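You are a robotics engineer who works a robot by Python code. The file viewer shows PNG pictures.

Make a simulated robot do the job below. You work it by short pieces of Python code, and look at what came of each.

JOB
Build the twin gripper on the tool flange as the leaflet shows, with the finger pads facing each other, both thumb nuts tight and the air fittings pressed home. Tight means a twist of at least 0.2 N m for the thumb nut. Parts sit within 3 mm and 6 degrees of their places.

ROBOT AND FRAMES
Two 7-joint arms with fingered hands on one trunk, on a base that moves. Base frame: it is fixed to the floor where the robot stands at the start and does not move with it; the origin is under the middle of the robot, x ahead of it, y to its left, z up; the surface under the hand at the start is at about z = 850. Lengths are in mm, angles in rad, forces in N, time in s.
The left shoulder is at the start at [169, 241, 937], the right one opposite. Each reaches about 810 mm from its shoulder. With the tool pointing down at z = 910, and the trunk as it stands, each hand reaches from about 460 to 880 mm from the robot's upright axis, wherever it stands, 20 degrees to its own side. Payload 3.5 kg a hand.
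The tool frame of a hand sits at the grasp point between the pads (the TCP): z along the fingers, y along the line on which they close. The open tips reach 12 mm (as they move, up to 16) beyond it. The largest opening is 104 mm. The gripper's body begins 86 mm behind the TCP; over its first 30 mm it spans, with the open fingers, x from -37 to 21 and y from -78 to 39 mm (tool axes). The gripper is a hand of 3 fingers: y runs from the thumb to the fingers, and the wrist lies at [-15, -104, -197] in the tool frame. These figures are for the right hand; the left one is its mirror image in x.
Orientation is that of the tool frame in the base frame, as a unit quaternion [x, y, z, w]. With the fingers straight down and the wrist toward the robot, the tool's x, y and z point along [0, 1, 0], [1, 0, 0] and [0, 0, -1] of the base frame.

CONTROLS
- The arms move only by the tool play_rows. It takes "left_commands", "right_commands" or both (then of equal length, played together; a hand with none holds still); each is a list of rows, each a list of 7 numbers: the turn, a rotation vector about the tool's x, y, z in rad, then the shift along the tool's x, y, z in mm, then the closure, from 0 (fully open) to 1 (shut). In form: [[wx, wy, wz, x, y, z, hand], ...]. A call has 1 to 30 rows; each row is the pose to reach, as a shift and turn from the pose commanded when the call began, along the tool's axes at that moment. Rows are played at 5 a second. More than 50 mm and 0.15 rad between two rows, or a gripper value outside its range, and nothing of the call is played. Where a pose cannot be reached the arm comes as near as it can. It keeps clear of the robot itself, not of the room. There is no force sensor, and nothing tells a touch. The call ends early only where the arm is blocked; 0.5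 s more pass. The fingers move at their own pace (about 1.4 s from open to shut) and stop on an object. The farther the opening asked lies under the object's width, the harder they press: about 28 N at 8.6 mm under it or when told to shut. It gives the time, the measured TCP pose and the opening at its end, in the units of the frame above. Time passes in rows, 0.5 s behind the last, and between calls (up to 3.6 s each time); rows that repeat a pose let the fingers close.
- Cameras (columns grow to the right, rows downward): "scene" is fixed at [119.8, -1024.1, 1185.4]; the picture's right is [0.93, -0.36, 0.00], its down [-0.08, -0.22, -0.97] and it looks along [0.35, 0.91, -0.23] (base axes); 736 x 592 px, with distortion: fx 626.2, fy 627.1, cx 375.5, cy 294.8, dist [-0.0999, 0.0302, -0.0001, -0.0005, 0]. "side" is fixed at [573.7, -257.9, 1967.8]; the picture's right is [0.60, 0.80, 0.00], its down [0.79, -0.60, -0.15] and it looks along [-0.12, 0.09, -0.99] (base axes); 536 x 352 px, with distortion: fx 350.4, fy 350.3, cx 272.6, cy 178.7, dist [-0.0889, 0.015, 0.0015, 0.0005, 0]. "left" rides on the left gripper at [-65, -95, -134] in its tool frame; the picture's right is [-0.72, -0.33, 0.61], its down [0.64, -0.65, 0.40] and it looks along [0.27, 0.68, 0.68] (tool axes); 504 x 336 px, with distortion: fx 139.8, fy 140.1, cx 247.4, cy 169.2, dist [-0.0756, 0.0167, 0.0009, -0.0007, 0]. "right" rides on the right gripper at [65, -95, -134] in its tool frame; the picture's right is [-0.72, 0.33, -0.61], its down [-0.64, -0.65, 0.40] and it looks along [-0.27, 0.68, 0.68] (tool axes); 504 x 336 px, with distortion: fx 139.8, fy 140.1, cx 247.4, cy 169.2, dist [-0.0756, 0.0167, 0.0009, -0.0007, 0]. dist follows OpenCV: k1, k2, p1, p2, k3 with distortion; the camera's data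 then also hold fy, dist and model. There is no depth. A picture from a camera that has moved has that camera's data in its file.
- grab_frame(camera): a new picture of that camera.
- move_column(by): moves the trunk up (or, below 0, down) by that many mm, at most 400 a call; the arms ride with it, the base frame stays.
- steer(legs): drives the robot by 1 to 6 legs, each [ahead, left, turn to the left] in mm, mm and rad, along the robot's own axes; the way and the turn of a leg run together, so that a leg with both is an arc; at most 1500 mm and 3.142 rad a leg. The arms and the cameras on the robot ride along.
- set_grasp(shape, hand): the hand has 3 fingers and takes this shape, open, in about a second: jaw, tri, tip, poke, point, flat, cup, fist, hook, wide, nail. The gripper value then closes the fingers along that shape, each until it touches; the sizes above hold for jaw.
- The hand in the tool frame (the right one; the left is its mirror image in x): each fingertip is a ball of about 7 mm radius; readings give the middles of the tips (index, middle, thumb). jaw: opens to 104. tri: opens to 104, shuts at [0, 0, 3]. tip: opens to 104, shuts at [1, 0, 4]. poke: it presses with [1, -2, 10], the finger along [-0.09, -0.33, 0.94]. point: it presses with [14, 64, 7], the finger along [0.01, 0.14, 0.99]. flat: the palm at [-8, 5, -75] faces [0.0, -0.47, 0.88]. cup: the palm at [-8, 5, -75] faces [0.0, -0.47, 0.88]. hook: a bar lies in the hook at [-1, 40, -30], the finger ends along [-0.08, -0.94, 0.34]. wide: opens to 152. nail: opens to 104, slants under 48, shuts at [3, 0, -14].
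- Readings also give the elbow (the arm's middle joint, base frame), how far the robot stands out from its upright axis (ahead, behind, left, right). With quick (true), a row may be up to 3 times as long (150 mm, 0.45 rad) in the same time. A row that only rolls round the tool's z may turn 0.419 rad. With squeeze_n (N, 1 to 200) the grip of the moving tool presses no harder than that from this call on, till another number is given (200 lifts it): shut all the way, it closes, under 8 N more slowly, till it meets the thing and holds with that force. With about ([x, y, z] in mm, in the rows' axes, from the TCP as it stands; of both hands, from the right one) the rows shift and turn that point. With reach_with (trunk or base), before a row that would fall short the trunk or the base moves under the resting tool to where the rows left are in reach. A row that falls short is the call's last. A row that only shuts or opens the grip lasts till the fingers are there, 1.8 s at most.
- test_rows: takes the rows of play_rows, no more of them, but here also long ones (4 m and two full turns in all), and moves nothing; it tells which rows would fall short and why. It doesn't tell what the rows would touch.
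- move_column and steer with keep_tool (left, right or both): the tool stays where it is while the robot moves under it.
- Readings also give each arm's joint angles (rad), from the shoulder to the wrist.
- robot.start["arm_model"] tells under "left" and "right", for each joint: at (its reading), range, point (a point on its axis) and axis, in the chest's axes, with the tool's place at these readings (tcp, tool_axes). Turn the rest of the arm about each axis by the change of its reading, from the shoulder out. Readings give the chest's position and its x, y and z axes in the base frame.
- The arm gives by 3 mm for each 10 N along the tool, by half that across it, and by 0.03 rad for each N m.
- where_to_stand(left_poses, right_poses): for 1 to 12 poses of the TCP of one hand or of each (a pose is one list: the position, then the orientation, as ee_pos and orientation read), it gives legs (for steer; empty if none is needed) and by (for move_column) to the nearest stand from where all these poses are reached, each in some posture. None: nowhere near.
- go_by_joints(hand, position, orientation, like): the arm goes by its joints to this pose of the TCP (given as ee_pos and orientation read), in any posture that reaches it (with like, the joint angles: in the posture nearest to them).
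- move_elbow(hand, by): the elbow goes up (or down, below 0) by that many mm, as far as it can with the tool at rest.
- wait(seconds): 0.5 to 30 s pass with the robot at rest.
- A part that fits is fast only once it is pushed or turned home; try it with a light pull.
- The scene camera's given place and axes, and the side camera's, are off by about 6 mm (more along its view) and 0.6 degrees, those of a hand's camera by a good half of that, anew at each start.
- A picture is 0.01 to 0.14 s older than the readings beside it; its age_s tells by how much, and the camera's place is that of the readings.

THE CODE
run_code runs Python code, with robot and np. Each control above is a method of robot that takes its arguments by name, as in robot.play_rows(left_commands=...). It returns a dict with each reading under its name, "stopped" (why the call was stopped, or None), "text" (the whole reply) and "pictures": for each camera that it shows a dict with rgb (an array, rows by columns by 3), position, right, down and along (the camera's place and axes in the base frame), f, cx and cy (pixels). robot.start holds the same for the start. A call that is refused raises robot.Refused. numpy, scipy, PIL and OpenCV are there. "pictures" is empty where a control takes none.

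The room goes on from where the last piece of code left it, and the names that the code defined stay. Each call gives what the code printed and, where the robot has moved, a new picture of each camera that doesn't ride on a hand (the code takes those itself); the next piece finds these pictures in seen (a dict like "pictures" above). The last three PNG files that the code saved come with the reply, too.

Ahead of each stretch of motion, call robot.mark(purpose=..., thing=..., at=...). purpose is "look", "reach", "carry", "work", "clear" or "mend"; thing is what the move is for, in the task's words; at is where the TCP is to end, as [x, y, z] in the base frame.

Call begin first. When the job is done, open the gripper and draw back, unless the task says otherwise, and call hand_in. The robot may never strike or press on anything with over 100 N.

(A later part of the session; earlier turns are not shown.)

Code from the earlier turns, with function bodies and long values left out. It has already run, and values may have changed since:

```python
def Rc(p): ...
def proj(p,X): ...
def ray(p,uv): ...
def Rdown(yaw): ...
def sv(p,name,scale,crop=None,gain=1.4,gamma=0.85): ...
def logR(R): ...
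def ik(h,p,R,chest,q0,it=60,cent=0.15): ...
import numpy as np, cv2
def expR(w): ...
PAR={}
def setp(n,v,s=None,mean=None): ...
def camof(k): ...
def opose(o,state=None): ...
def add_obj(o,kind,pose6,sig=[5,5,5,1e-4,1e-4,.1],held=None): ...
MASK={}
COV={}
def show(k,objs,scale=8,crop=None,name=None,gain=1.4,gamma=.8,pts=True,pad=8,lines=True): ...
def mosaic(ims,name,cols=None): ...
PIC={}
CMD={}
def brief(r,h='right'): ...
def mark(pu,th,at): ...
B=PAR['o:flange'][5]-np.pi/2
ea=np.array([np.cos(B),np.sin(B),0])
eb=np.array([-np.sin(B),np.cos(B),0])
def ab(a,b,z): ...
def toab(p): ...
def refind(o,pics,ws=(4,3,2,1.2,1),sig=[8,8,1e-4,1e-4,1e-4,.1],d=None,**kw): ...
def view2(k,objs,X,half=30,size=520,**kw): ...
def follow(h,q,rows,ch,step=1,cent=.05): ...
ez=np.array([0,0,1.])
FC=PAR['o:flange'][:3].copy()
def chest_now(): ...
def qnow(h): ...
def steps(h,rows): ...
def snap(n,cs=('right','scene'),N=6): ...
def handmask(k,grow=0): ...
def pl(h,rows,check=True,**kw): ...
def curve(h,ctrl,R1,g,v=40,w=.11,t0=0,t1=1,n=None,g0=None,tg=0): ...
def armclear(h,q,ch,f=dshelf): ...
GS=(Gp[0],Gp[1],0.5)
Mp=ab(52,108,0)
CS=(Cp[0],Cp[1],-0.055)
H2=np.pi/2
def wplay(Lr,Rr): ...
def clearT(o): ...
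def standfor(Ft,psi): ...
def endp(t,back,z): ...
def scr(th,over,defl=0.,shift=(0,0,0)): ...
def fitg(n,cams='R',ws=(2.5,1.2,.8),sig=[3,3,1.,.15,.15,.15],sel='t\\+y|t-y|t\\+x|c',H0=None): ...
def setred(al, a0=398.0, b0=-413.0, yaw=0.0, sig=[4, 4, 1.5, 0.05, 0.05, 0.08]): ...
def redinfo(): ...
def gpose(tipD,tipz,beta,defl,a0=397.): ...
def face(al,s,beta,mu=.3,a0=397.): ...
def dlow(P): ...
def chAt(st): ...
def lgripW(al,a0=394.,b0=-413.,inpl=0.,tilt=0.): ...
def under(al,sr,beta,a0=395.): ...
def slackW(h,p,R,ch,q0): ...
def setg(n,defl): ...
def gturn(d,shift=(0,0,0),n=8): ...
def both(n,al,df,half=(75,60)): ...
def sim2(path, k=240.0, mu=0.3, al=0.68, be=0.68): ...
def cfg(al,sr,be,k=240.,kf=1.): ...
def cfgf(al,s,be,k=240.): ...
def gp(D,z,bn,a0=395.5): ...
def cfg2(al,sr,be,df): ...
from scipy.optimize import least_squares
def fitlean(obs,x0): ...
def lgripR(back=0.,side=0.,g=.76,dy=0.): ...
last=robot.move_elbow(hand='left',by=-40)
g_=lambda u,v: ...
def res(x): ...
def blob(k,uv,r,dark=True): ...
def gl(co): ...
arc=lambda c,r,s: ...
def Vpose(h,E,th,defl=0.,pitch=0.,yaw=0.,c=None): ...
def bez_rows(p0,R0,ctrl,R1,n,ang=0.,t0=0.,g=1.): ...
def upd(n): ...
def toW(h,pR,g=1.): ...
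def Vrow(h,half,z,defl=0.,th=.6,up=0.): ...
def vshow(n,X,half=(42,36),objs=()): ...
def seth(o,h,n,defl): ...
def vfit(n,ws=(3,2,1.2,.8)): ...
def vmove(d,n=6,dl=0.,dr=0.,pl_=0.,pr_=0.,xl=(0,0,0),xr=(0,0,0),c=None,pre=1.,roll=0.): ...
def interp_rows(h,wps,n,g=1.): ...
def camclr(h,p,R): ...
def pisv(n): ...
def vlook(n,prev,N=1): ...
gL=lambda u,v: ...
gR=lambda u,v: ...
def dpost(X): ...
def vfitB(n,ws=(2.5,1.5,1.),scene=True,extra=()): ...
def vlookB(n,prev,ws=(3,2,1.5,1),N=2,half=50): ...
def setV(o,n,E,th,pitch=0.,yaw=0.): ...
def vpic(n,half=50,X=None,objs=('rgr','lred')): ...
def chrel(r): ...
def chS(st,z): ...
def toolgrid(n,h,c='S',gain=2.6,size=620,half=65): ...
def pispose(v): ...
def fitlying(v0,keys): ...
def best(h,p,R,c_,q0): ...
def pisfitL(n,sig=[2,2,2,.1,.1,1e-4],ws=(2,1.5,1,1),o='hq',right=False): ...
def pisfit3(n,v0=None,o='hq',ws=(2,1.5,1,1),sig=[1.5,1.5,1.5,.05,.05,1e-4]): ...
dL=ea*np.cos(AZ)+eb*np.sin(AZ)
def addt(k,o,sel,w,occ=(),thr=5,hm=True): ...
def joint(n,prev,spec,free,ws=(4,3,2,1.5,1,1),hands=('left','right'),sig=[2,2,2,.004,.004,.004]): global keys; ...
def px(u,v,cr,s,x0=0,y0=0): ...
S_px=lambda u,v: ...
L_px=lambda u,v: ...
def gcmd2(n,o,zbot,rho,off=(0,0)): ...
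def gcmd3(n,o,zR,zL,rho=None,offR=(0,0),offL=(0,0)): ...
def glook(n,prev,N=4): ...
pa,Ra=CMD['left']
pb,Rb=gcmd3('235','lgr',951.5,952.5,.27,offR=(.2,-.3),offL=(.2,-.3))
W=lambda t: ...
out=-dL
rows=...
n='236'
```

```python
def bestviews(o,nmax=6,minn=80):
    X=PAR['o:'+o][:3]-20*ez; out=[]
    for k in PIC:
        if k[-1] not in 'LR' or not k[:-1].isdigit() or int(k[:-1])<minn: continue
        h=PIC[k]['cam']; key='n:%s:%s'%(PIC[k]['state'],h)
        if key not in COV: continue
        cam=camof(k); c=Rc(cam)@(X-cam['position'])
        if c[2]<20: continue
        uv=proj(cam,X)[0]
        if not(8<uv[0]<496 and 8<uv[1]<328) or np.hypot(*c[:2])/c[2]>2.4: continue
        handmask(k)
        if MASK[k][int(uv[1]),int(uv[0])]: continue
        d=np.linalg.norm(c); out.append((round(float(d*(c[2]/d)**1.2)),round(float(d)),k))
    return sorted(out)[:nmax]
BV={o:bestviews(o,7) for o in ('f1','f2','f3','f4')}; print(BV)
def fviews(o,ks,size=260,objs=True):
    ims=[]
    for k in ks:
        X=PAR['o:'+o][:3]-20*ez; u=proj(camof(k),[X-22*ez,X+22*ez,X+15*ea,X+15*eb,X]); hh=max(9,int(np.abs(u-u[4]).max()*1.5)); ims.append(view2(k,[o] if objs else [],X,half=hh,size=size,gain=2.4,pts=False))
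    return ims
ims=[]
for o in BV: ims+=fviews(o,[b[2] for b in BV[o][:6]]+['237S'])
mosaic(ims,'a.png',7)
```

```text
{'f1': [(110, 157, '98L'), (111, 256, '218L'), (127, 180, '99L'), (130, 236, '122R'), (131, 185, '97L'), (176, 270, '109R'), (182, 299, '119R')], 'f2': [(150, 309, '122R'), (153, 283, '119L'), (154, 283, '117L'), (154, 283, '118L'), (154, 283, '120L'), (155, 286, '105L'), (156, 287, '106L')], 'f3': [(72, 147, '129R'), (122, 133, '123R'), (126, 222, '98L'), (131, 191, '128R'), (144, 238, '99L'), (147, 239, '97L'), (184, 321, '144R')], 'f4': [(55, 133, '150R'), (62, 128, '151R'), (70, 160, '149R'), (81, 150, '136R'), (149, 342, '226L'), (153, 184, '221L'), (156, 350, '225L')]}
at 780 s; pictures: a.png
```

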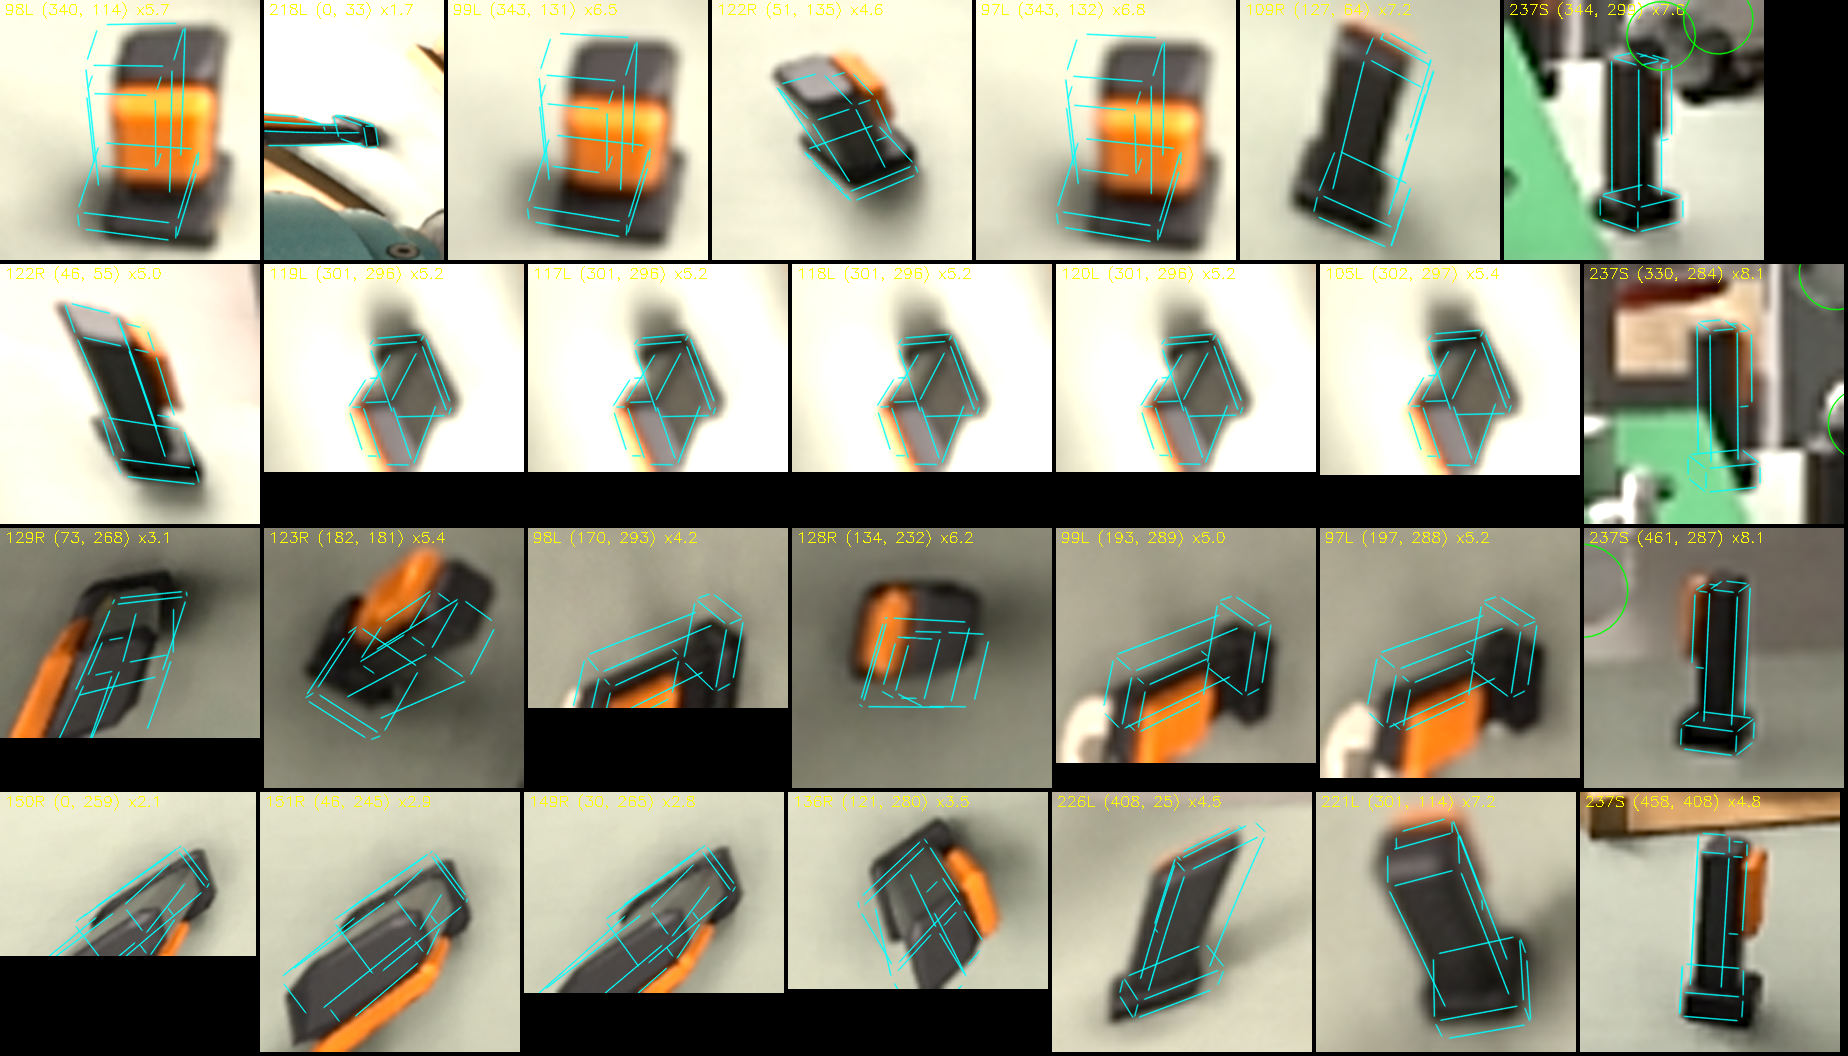

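```python
ims=fviews('f1',['98L','122R'],460,False)+fviews('f3',['123R','128R'],460,False)+fviews('f4',['136R','151R','221L','237S'],460,False)
mosaic(ims,'a.png',4)
k='212R'; mosaic([sv(PIC['212R'],None,8,(20,25,130,135),1.4),sv(PIC['212L'],None,8,(400,135,504,245),1.4)],'b.png')
```

```text
at 780 s; pictures: a.png, b.png
```

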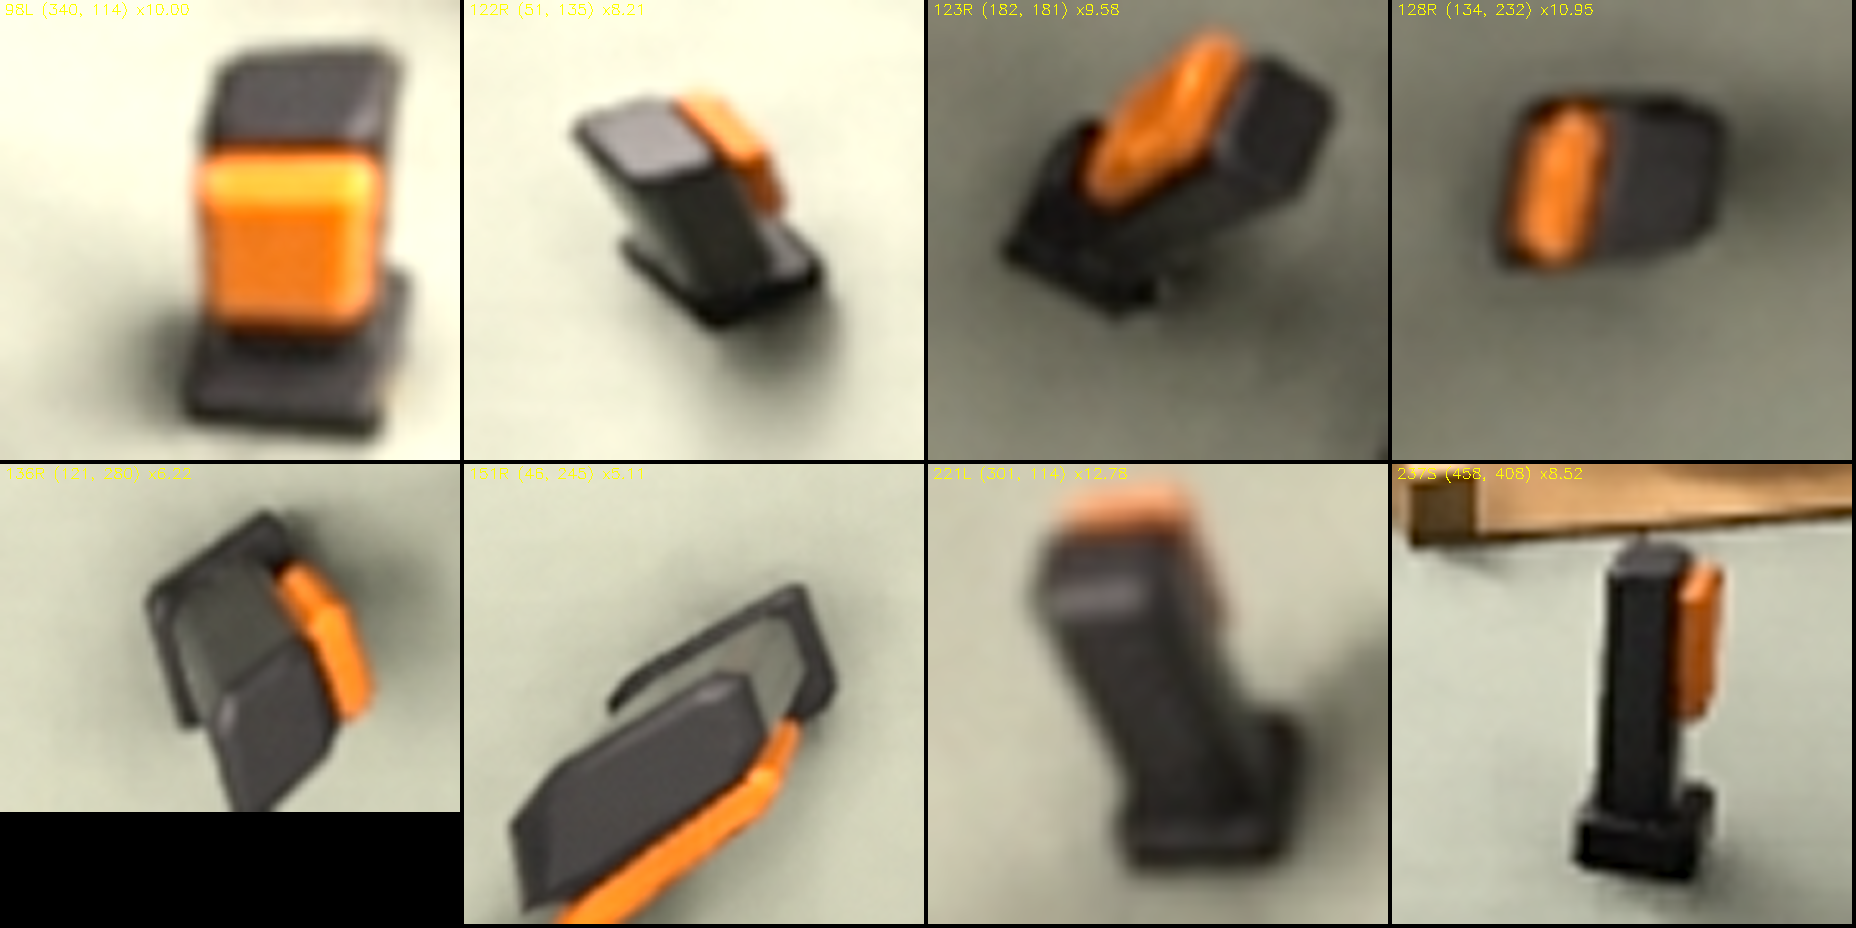

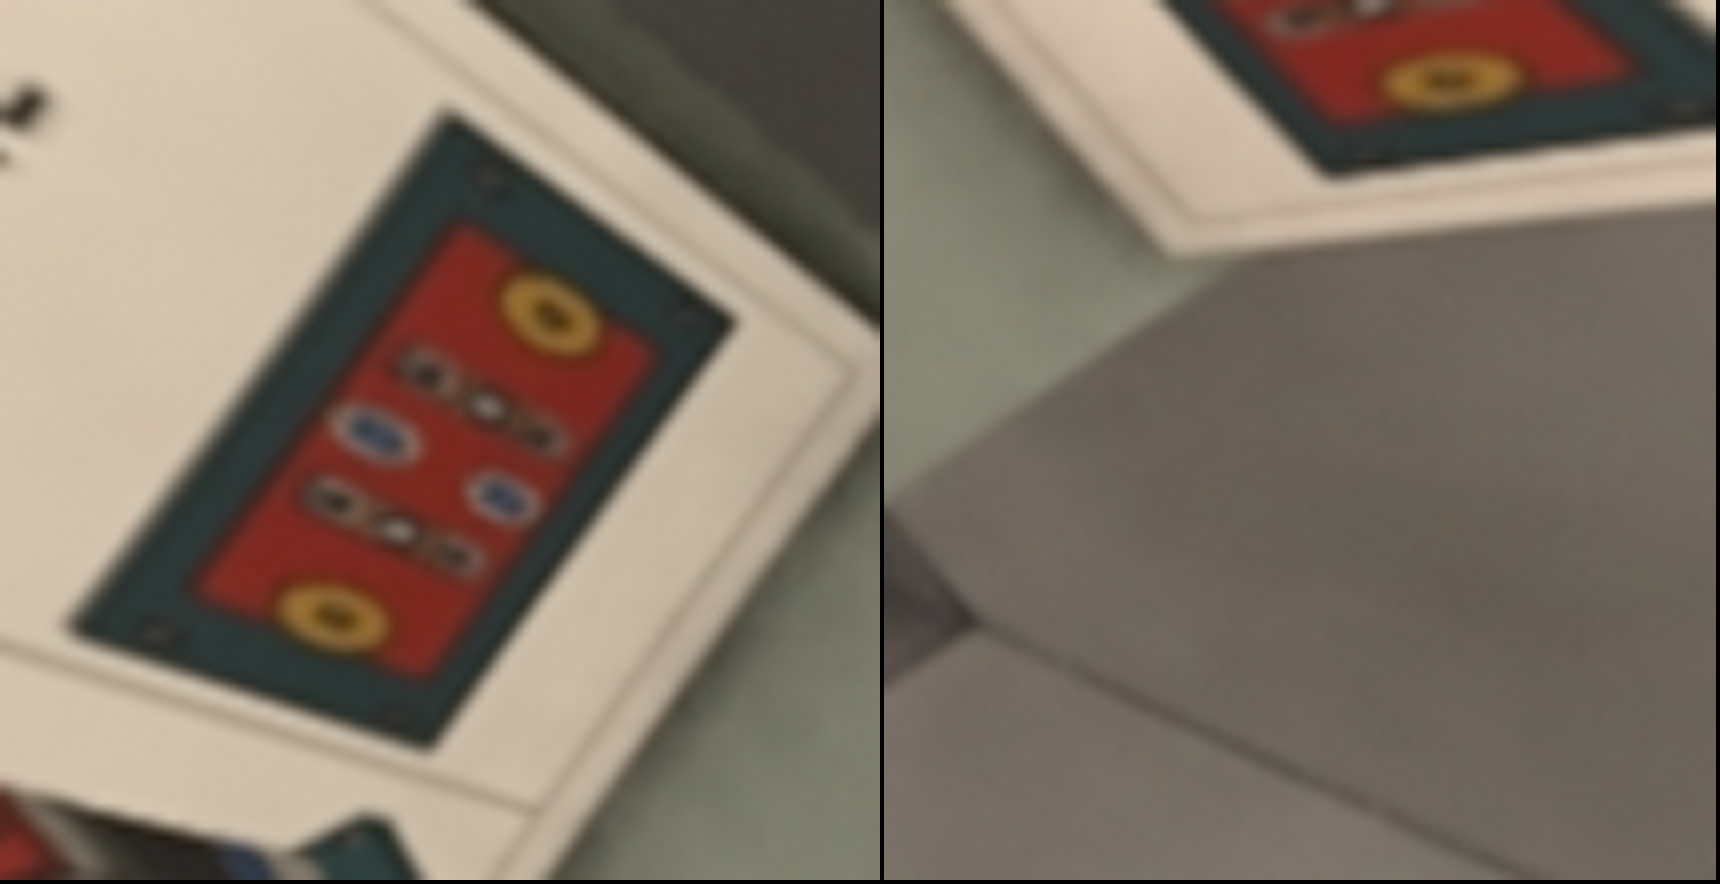

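```python
from scipy.ndimage import gaussian_filter
def fboxes():
    fl,fw,fh,pl_,pw,H,dl,dw,dh,po=PAR['d:finger']; dz=FD['dz']
    return [((-fl/2,-fw/2,-H),(fl/2,fw/2,-H+fh)),((po-pl_/2,-pw/2,-H+fh),(po+pl_/2,pw/2,0)),((po+pl_/2,-dw/2,-dz-dh),(po+pl_/2+dl,dw/2,-dz))]
FD={'dz':1.}
class PV:
    def __init__(s,k,o,pad=4,ss=3,mk=None,sig=None):
        s.k,s.o,s.ss=k,o,ss; cam=camof(k); p,R=opose(o,PIC[k]['state']); C=np.array([[x,y,z] for a,b in fboxes() for x in (a[0],b[0]) for y in (a[1],b[1]) for z in (a[2],b[2])])@R.T+p
        uv=proj(cam,C); H_,W2=cam['f32'].shape[:2]; s.cr=(max(1,int(uv[:,0].min()-pad)),max(1,int(uv[:,1].min()-pad)),min(W2-1,int(uv[:,0].max()+pad+1)),min(H_-1,int(uv[:,1].max()+pad+1)))
        x0,y0,x1,y1=s.cr; s.im=np.sqrt(cam['f32'][y0:y1,x0:x1]/255.); s.h,s.w=s.im.shape[:2]
        vv,uu=np.mgrid[:s.h*ss,:s.w*ss]; U=np.c_[(uu.ravel()+.5)/ss-.5+x0,(vv.ravel()+.5)/ss-.5+y0]; s.dc=ray(cam,U)@Rc(cam).T; s.dc/=np.linalg.norm(s.dc,axis=1)[:,None]
        s.ok=np.ones((s.h,s.w),bool) if mk is None else mk[y0:y1,x0:x1]==0
        y,x=np.mgrid[-1:1:s.h*1j,-1:1:s.w*1j]; s.P=np.stack([x*0+1,x,y,x*x,x*y,y*y],2); s.sig=sig or {'L':.85,'R':.85,'S':.55}[k[-1]]; s.f=cam['f']
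    def basis(s):
        cam=camof(s.k); p,R=opose(s.o,PIC[s.k]['state']); o=R.T@(cam['position']-p); d=s.dc@Rc(cam)@R; d=np.where(np.abs(d)<1e-9,1e-9,d); T=[];Fc=[];Sd=[]
        for a,b in fboxes():
            t1=(np.array(a)-o)/d; t2=(np.array(b)-o)/d; tn=np.minimum(t1,t2); tf=np.maximum(t1,t2); t0=tn.max(1); t9=tf.min(1)
            i=np.arange(len(d)); fn=tn.argmax(1); ff=tf.argmin(1); g=1/np.sqrt(1/d[i,fn]**2+1/d[i,ff]**2)
            Sd.append(np.clip((t9-t0)*g/(t0/s.f/s.ss)*.8+.5,0,1)); T.append(t0); Fc.append(fn)
        T=np.array(T);Sd=np.array(Sd);Fc=np.array(Fc); order=np.argsort(T,0); rem=np.ones(T.shape[1]); Bs=np.zeros((9,T.shape[1])); i=np.arange(T.shape[1])
        for j in range(3):
            b=order[j]; a=Sd[b,i]*rem; Bs[b*3+Fc[b,i],i]+=a; rem=rem-a
        Bs=np.r_[Bs,rem[None]].reshape(10,s.h,s.ss,s.w,s.ss).mean((2,4)); return np.moveaxis(gaussian_filter(Bs,(0,s.sig,s.sig),mode='nearest'),0,2)
    def res(s,ret=False):
        Bs=s.basis(); A=np.concatenate([Bs[...,:9],Bs[...,9:]*s.P],2); a=A[s.ok]; y=s.im[s.ok]
        c0=np.array([[.3,.3,.3]]*6+[[.85,.58,.3]]*3+[[0,0,0]]*6); lam=np.r_[[.7]*9,[1e-3]*6]
        c=np.linalg.solve(a.T@a+np.diag(lam**2),a.T@y+lam[:,None]**2*c0)
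        if ret: return A@c
        return np.r_[(a@c-y).ravel(),((c-c0)*lam[:,None]).ravel()]/.04
def pvfit(views,free,nfev=30):
    idx=[(f,i) for f,ii in free.items() for i in ii]; x0=np.array([PAR[f][i] for f,i in idx]); sc=np.array([.02 if (f[:2] in('o:','n:') and i>2) else .5 for f,i in idx])
    def put(x):
        for (f,i),v in zip(idx,x0+x*sc): PAR[f][i]=v
    def fun(x): put(x); return np.concatenate([v.res() for v in views]+[x*.15])
    def jac(x):
        put(x); base=[v.res() for v in views]; J=[]
        for j,(f,i) in enumerate(idx):
            PAR[f][i]+=.15*sc[j]; col_=[(v.res()-b)/.15 if f in('d:finger','o:'+v.o) or f[0]=='n' else 0*b for v,b in zip(views,base)]; PAR[f][i]-=.15*sc[j]; J.append(np.concatenate(col_+[np.eye(len(idx))[j]*.15]))
        return np.array(J).T
    r=least_squares(fun,np.zeros(len(idx)),jac,loss='soft_l1',max_nfev=nfev); put(r.x); return r.cost
def pvshow(views,size=230,name='a.png',cols=8):
    ims=[]
    for v in views:
        s=size/max(v.h,v.w)
        for im in (v.im,v.res(True)): ims.append(np.pad(a:=np.clip(cv2.resize((im*(.35+.65*v.ok[...,None])).astype(np.float32),None,fx=s,fy=s,interpolation=cv2.INTER_CUBIC)*290,0,255).astype(np.uint8),((0,max(0,size+2-a.shape[0])),(0,max(0,size+2-a.shape[1])),(0,0))))
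    mosaic(ims,name,cols)
PAR['d:finger'][:]=[15,15,6,8,11,41,3.6,11,18,-1.5]
FV={'f1':['98L','99L','122R','109R','212L','119R'],'f2':['122R','119L','212L','105L'],'f3':['129R','123R','128R','237R','237S'],'f4':['151R','136R','221L','212L','212R','237S','217L']}
import time as _t; t0=_t.time()
for o,ks in FV.items():
    for pad,sg in ((8,2.),(4,None)):
        V=[PV(k,o,pad,ss=2,sig=sg) for k in ks]
        if sg:
            for v in V: v.im=gaussian_filter(v.im,(1.8,1.8,0))
        c_=pvfit(V,{'o:'+o:[0,1,5]},12)
    print(o,toab(PAR['o:'+o][:3]).round(1),(PAR['o:'+o][5]-B).round(3),round(c_),round(_t.time()-t0))
VV=[PV(k,o,3,ss=2) for o,ks in FV.items() for k in ks]; pvshow(VV,size=190,cols=10)
```

```text
f1 [481.9 114.5 894.6] 0.582 8026 6
f2 [469.  230.2 894.6] 0.264 7406 10
f3 [721.3 177.2 894.6] 2.545 8639 16
f4 [ 557.1 -380.4  894.6] -0.518 14261 25
at 780 s; pictures: a.png
```

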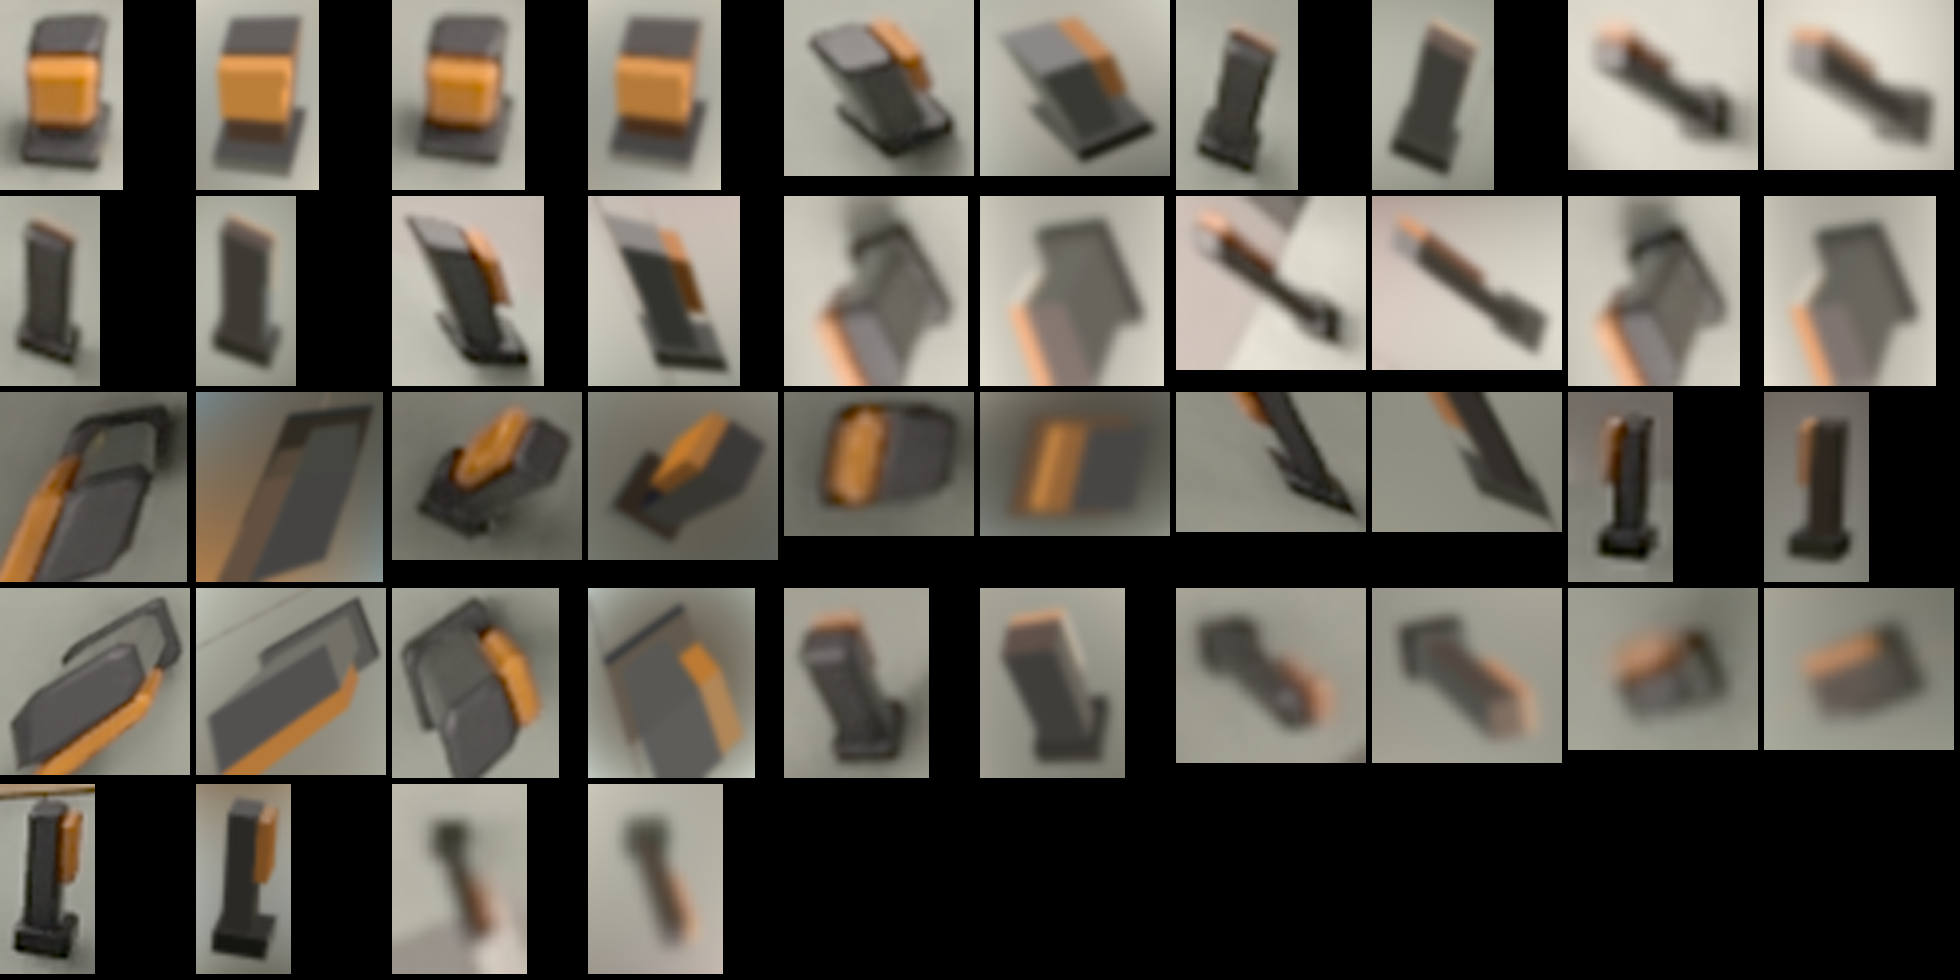

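```python
GV=[('f1','98L'),('f1','122R'),('f1','109R'),('f3','123R'),('f3','128R'),('f4','151R'),('f4','136R'),('f4','221L'),('f4','237S'),('f3','237S')]
V=[];free={}
for i,(o,k) in enumerate(GV):
    add_obj('ft%d'%i,'finger',PAR['o:'+o].copy()); v=PV(k,'ft%d'%i,5,ss=2,sig={'L':.75,'R':.6,'S':.4}[k[-1]]); pvfit([v],{'o:ft%d'%i:[0,1,5]},10); V.append(PV(k,'ft%d'%i,4,ss=2,sig=v.sig)); free['o:ft%d'%i]=[0,1,5] if k[-1]!='S' else [0,2]
free['d:finger']=list(range(10)); t0=_t.time(); print(pvfit(V,free,10),_t.time()-t0)
print(PAR['d:finger'].round(2))
for i,(o,k) in enumerate(GV): print(o,k,toab(PAR['o:ft%d'%i][:3]).round(1),(PAR['o:ft%d'%i][5]-B).round(3))
pvshow(V,size=230,cols=8)
```

```text
15748.707839916537 17.874350547790527
[15.29 15.48  6.18  9.28 11.17 40.9   3.53 10.44 18.13 -1.11]
f1 98L [481.3 114.4 894.6] 0.603
f1 122R [482.  114.  894.6] 0.575
f1 109R [481.7 114.1 894.6] 0.597
f3 123R [722.  178.1 894.6] 2.593
f3 128R [722.4 178.8 894.6] 2.625
f4 151R [ 556.7 -380.2  894.6] -0.519
f4 136R [ 558.1 -377.6  894.6] -0.546
f4 221L [ 556.6 -379.3  894.6] -0.497
f4 237S [ 556.7 -380.4  894.5] -0.54
f3 237S [722.9 179.1 894.5] 2.566
at 780 s; pictures: a.png
```

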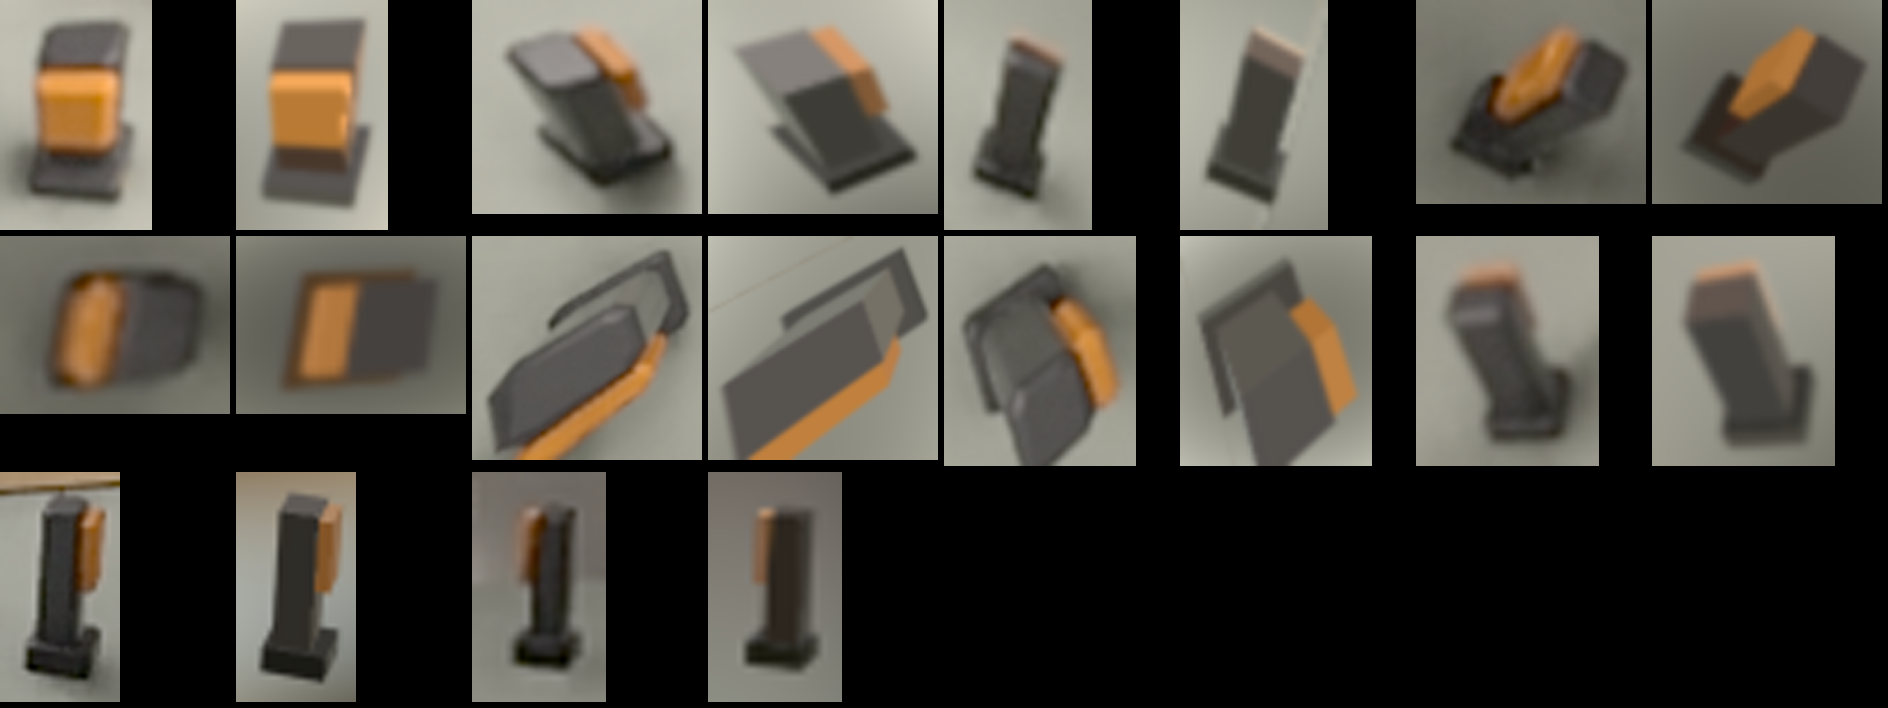

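```python
PAR['d:finger'][:]=[15.1,15.2,6.1,9.1,11.1,41,3.5,10.5,18,-1.1]
for o,(a_,b2,hd_) in {'f1':(481.7,114.2,.59),'f2':(469,230.2,.26),'f3':(722.3,178.5,2.6),'f4':(556.8,-380,-.52)}.items(): setp('o:'+o,np.r_[ab(a_,b2,894.5),0,0,B+hd_],[2,2,1e-4,1e-4,1e-4,.05])
def feas(h,p,yaw,c_,tilt=None):
    R=Rdown(B+yaw); s=1 if h=='right' else -1; bestv=(-9,None,0)
    for q7 in (1.3,-.4,2.6):
        q,e,m,pts=ik(h,p,R,c_,[1.5,.8,-1.5,1.9,.8,-1.4,q7],35)
        if e<1 and q[5]<0 and m.min()>bestv[0]: bestv=(m.min(),q,armclear(h,q,c_))
        if bestv[0]>.3: break
    return '  --  ' if bestv[1] is None else '%.1f/%-3d'%(bestv[0],min(999,bestv[2]))
T_=[('f4',ab(557,-380,890),(1.05,)),('f1',ab(482,114,890),(2.16,-.98)),('f2',ab(469,230,890),(1.83,-1.31)),('f3',ab(722,178,890),(1.03,-2.11)),('pl',ab(412,-85,990),(H2,-H2,0)),('nL',ab(668,204,865),(0,.8)),('nR',ab(759,80,865),(0,.8)),('fit',ab(412,115,885),(0,-.8))]
print(' '*26+' '.join('%-7s'%('%s%+.1f'%(nm,y)) for nm,p,ys in T_ for y in ys))
t0=_t.time()
for st in [(58,-124,.16),(90,-40,.0),(110,0,.3),(100,120,.3),(60,340,.71),(100,250,.3)]:
    for h in ('right','left'):
        c_=chS(st,1243); print('%-18s %-6s'%(st,h),' '.join('%-7s'%feas(h,p,y,c_) for nm,p,ys in T_ for y in ys))
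print(_t.time()-t0)
```

```text
f4+1.1  f1+2.2  f1-1.0  f2+1.8  f2-1.3  f3+1.0  f3-2.1  pl+1.6  pl-1.6  pl+0.0  nL+0.0  nL+0.8  nR+0.0  nR+0.8  fit+0.0 fit-0.8
(58, -124, 0.16)   right  0.8/626 0.0/133   --      --      --      --      --    0.4/341   --    0.3/332   --      --      --      --    0.0/150   --   
(58, -124, 0.16)   left     --      --    0.7/49  0.2/22  0.9/-9    --      --      --    0.5/97  0.3/93  0.9/-1  0.7/42    --      --    0.2/150 0.4/120
(90, -40, 0.0)     right  0.9/626 0.2/133   --      --      --      --      --    0.3/341   --    0.1/332   --      --      --      --    0.1/150   --   
(90, -40, 0.0)     left     --    0.2/-1  0.4/45    --    0.6/-9  0.5/8     --      --    0.4/12  0.3/78  1.0/-38 0.5/-20 0.6/20    --    0.0/136 0.1/120
(110, 0, 0.3)      right  0.5/587 0.8/133 0.0/37  0.5/22    --    0.5/68    --      --    0.2/236   --    0.3/-4  0.5/42  0.6/119 0.7/166 0.1/150   --   
(110, 0, 0.3)      left     --    0.0/50  0.6/47    --    0.7/-9    --      --      --    0.4/52  0.0/78  0.7/-30 0.4/5     --      --    0.2/140 0.3/120
(100, 120, 0.3)    right  0.3/480 0.6/133   --    0.7/22    --    0.9/68    --      --      --      --    0.6/-4  0.9/42  0.9/119 1.1/166   --    0.0/96 
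(100, 120, 0.3)    left     --      --    0.6/39    --    0.7/-9    --      --      --      --      --    0.3/-40   --      --      --    0.3/99  0.5/111
(60, 340, 0.71)    right    --    0.5/133   --    0.2/22  0.1/-34 0.6/69  0.1/-36   --      --      --    0.5/-4  0.7/42  0.9/120 0.2/167   --      --   
(60, 340, 0.71)    left     --      --      --      --      --      --      --      --      --      --      --      --      --      --      --      --   
(100, 250, 0.3)    right    --    0.5/133   --    0.4/22    --    1.1/68    --    0.3/341   --      --    0.7/-4  0.8/42  1.0/119 1.2/166   --      --   
(100, 250, 0.3)    left     --      --    0.2/35    --    0.5/-9    --      --      --      --      --      --      --      --      --      --    0.2/107
11.354193210601807
at 780 s; pictures: none, as the robot has not moved
```

```python
def wr(h,p,yaw): return p+Rdown(B+yaw)@[-15 if h=='right' else 15,-104,-197]
def sh(h,c_): return c_[0]+c_[1]@[20,240.5*(1 if h=='left' else -1),0]
req={'f3':('right',ab(722,178,890),1.03),'plR':('right',ab(425,-55,1000),H2),'redP':('right',ab(596,-60,866),H2),'nR':('right',ab(759,80,865),.6)}
res=[]
for a_ in range(20,141,10):
    for b2 in range(-100,400,20):
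        for psi in np.arange(-.3,.91,.1):
            for z in (1200,1243,1307,1370):
                c_=chS((a_,b2,psi),z); d=[np.linalg.norm(wr(h,p,y)-sh(h,c_)) for h,p,y in req.values()]
                m=min(min(x-255,590-x) for x in d); dr=[np.linalg.norm(wr(h,ab(412,-85,1000),0)-sh(h,c_)) for h in ('right','left')]
                m2=max(min(x-255,590-x) for x in dr); res.append((round(min(m,m2)),a_,b2,round(psi,1),z,np.round(d+dr).tolist()))
res.sort(reverse=True)
for r_ in res[:8]: print(r_)
for r_ in [r_ for r_ in res if r_[2]<=100][:8]: print(r_)
```

```text
(91, 140, 340, np.float64(0.9), 1200, [368.0, 406.0, 491.0, 413.0, 346.0, 687.0])
(90, 130, 340, np.float64(0.9), 1200, [377.0, 408.0, 496.0, 420.0, 345.0, 692.0])
(88, 120, 340, np.float64(0.9), 1200, [385.0, 410.0, 501.0, 428.0, 343.0, 697.0])
(87, 140, 360, np.float64(0.8), 1200, [377.0, 406.0, 494.0, 420.0, 342.0, 708.0])
(86, 140, 340, np.float64(0.9), 1243, [384.0, 402.0, 500.0, 428.0, 341.0, 684.0])
(86, 130, 360, np.float64(0.8), 1200, [385.0, 408.0, 500.0, 428.0, 341.0, 713.0])
(85, 140, 380, np.float64(0.7), 1200, [388.0, 408.0, 500.0, 429.0, 340.0, 729.0])
(85, 130, 340, np.float64(0.9), 1243, [392.0, 404.0, 505.0, 435.0, 340.0, 689.0])
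(28, 50, 80, np.float64(0.7), 1370, [561.0, 283.0, 497.0, 557.0, 191.0, 552.0])
(27, 70, 100, np.float64(0.6), 1370, [558.0, 282.0, 496.0, 555.0, 190.0, 546.0])
(27, 20, 40, np.float64(0.9), 1370, [561.0, 283.0, 497.0, 557.0, 191.0, 563.0])
(26, 60, 100, np.float64(0.7), 1370, [547.0, 281.0, 493.0, 546.0, 189.0, 558.0])
(26, 30, 100, np.float64(0.3), 1200, [564.0, 281.0, 471.0, 549.0, 146.0, 508.0])
(26, 20, 100, np.float64(0.6), 1307, [558.0, 285.0, 493.0, 553.0, 162.0, 564.0])
(25, 50, 100, np.float64(0.7), 1370, [555.0, 289.0, 500.0, 554.0, 193.0, 565.0])
(25, 40, 80, np.float64(0.8), 1370, [551.0, 284.0, 496.0, 549.0, 191.0, 565.0])
at 780 s; pictures: none, as the robot has not moved
```

```python
def chk(h,rows,c_=None,pr=False):
    c_=c_ or chest_now(); F=follow(h,qnow(h),rows,c_); cl=[armclear(h,f[0],c_) for f in F]
    if pr:
        for r_,f,c1 in zip(rows,F,cl): print('  ',toab(r_[0]).round(),f[0].round(2),round(f[1],1),round(f[2],2),toab(f[3]).round(),round(c1))
    print(h,len(rows),'steps',np.round(steps(h,rows),2),'err %.1f'%max(f[1] for f in F),'marg %.2f'%min(f[2] for f in F),'shelf',round(min(cl)),'q',F[-1][0].round(2),'elbow',toab(F[-1][3]).round())
pr_,Rr_=opose('red'); RED0=pr_.copy(); xr_=Rr_[:,0]*np.sign(Rr_[:,0]@eb); yawR=np.arctan2(xr_[1],xr_[0])-H2; print(yawR-B)
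gR=pr_+51*xr_
Lr=curve('left',[ab(480,-40,1010),ab(450,10,1030),ab(478,100,1000)],Rdown(B-.98),.8,v=25,w=.11)
chk('left',Lr,pr=True)
Rr=curve('right',[ab(604,-200,1000),gR+70*ez,gR+28*ez],Rdown(yawR),.33,v=25); chk('right',Rr)
```

```text
-0.026313397975981978
   [469. -39. 963.] [ 1.19  0.39 -1.21  1.28  1.79 -1.47  1.14] 0.0 0.54 [ 313.  257. 1116.] 62
   [471. -38. 973.] [ 1.24  0.4  -1.25  1.31  1.79 -1.45  1.08] 0.0 0.55 [ 317.  259. 1129.] 59
   [471. -35. 983.] [ 1.28  0.41 -1.27  1.35  1.79 -1.44  1.03] 0.0 0.57 [ 320.  264. 1140.] 57
   [471. -30. 992.] [ 1.32  0.43 -1.29  1.4   1.78 -1.43  0.97] 0.0 0.58 [ 321.  270. 1151.] 55
   [ 470.  -22. 1000.] [ 1.35  0.46 -1.31  1.45  1.76 -1.41  0.91] 0.0 0.59 [ 320.  277. 1160.] 55
   [ 468.  -14. 1005.] [ 1.38  0.49 -1.32  1.5   1.75 -1.4   0.85] 0.0 0.61 [ 317.  285. 1168.] 55
   [ 467.   -5. 1009.] [ 1.4   0.52 -1.33  1.55  1.73 -1.38  0.78] 0.0 0.63 [ 313.  294. 1174.] 57
   [ 466.    5. 1012.] [ 1.42  0.56 -1.34  1.6   1.71 -1.36  0.71] 0.0 0.65 [ 308.  302. 1179.] 60
   [ 466.   15. 1014.] [ 1.43  0.6  -1.34  1.65  1.68 -1.34  0.63] 0.0 0.67 [ 302.  311. 1183.] 61
   [ 466.   26. 1014.] [ 1.43  0.63 -1.34  1.7   1.65 -1.31  0.56] 0.0 0.7 [ 295.  320. 1185.] 62
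   [ 466.   36. 1014.] [ 1.43  0.67 -1.33  1.75  1.62 -1.29  0.47] 0.0 0.72 [ 288.  329. 1186.] 63
   [ 467.   46. 1013.] [ 1.42  0.71 -1.32  1.79  1.59 -1.26  0.39] 0.0 0.72 [ 279.  337. 1186.] 65
   [ 468.   56. 1011.] [ 1.41  0.75 -1.31  1.83  1.56 -1.23  0.3 ] 0.0 0.68 [ 270.  346. 1185.] 66
   [ 470.   66. 1009.] [ 1.39  0.79 -1.29  1.87  1.54 -1.19  0.2 ] 0.0 0.65 [ 260.  354. 1183.] 68
   [ 472.   76. 1007.] [ 1.36  0.83 -1.27  1.9   1.51 -1.16  0.1 ] 0.0 0.61 [ 250.  361. 1180.] 69
   [ 474.   86. 1004.] [ 1.33  0.87 -1.25  1.93  1.49 -1.12 -0.01] 0.0 0.59 [ 239.  368. 1176.] 68
   [ 477.   95. 1002.] [ 1.29  0.91 -1.23  1.95  1.48 -1.07 -0.13] 0.0 0.56 [ 228.  375. 1173.] 66
   [ 478.  100. 1000.] [ 1.26  0.92 -1.2   1.96  1.47 -1.06 -0.19] 0.0 0.55 [ 222.  378. 1170.] 63
left 18 steps [10.3   0.11] err 0.0 marg 0.54 shelf 55 q [ 1.26  0.92 -1.2   1.96  1.47 -1.06 -0.19] elbow [ 222.  378. 1170.]
right 9 steps [22.79  0.  ] err 0.0 marg 0.51 shelf 316 q [ 1.31  0.41 -1.53  1.64  0.59 -1.42  1.5 ] elbow [ 429. -399. 1140.]
at 780 s; pictures: none, as the robot has not moved
```

```python
Rr=curve('right',[ab(604,-200,1000),gR+70*ez,gR+28*ez],Rdown(yawR),.33,n=18)
mark('mend','take the red cover off the grey plate',Rr[-1][0])
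wplay(Lr,Rr); brief(last); brief(last,'left')
snap('238',('right','left','scene'),N=4); n='238'
joint(n,'231' if False else None,[],[],hands=()) if False else None
setp('n:238:right',np.zeros(6),[3,3,3,.005,.005,.005]); setp('n:238:left',PAR['n:227:left'],[3,3,3,.005,.005,.005])
joint(n,None,[('R','red','t|h|po'),('R','grey','t\\+x|t-x|h|t\\+y|t-y','red'),('L','green','t|c'),('L','flange','Bt','green','black')],[],ws=(5,4,3,2,1.5,1))
mosaic([show(n+c,['green','flange','grey','red','f1','f2'],1.9,crop=(0,0,504,336),pts=False) for c in 'LR'],'a.png')
```

```text
t 783.6 L [[-8.6, 17.1, 3.9], [9.0, 18.7, 3.8], [0.9, -18.5, 3.1]] R [[9.0, 42.2, 4.1], [-7.5, 42.1, 3.8], [0.4, -42.9, 2.9]] [[0.2, -3.0, 1.7], [-1.7, -1.6, -2.1]]
t=783.6 stop=None pos=[ 568.4 -247.4  908.6] yaw=-0.251 tilt=[-0.003  0.003] gap=68.9 tips=[[9.0, 42.2, 4.1], [-7.5, 42.1, 3.8], [0.4, -42.9, 2.9]]
  q=[1.41, 0.414, -1.665, 1.646, 0.66, -1.363, 1.597] elbow=[343.7, -480.0, 1162.7] chest=[63.4, -132.9, 1242.4] base=[30.6, -133.7, -0.055]
  read-cmd=[-1.7 -1.6 -2.1] rot=[ 0.003  0.003 -0.01 ]
  TEXT: left joints allow a turn about the tool's z of: [2.967, -2.793] | right joints allow a turn about the tool's z of: [1.571, -1.047]
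t=783.6 stop=None pos=[ 488.5   -7.  1001.7] yaw=-1.192 tilt=[-0.002  0.02 ] gap=19.3 tips=[[-8.6, 17.1, 3.9], [9.0, 18.7, 3.8], [0.9, -18.5, 3.1]]
  q=[1.166, 0.874, -1.065, 1.96, 1.41, -1.161, -0.175] elbow=[301.2, 314.3, 1149.3] chest=[63.4, -132.9, 1242.4] base=[30.6, -133.7, -0.055]
  read-cmd=[ 0.2 -3.   1.7] rot=[0.02  0.002 0.002]
  TEXT: left joints allow a turn about the tool's z of: [2.967, -2.793] | right joints allow a turn about the tool's z of: [1.571, -1.047]
left n [ 0.01  -1.558  4.209  0.002 -0.002  0.001] true-cmd [ 0.5 -4.4  4.9]
right n [ 0.241  0.595 -0.738 -0.     0.002  0.   ] true-cmd [-1.9 -1.1 -2.2]
at 784 s; pictures: scene, side, a.png
```

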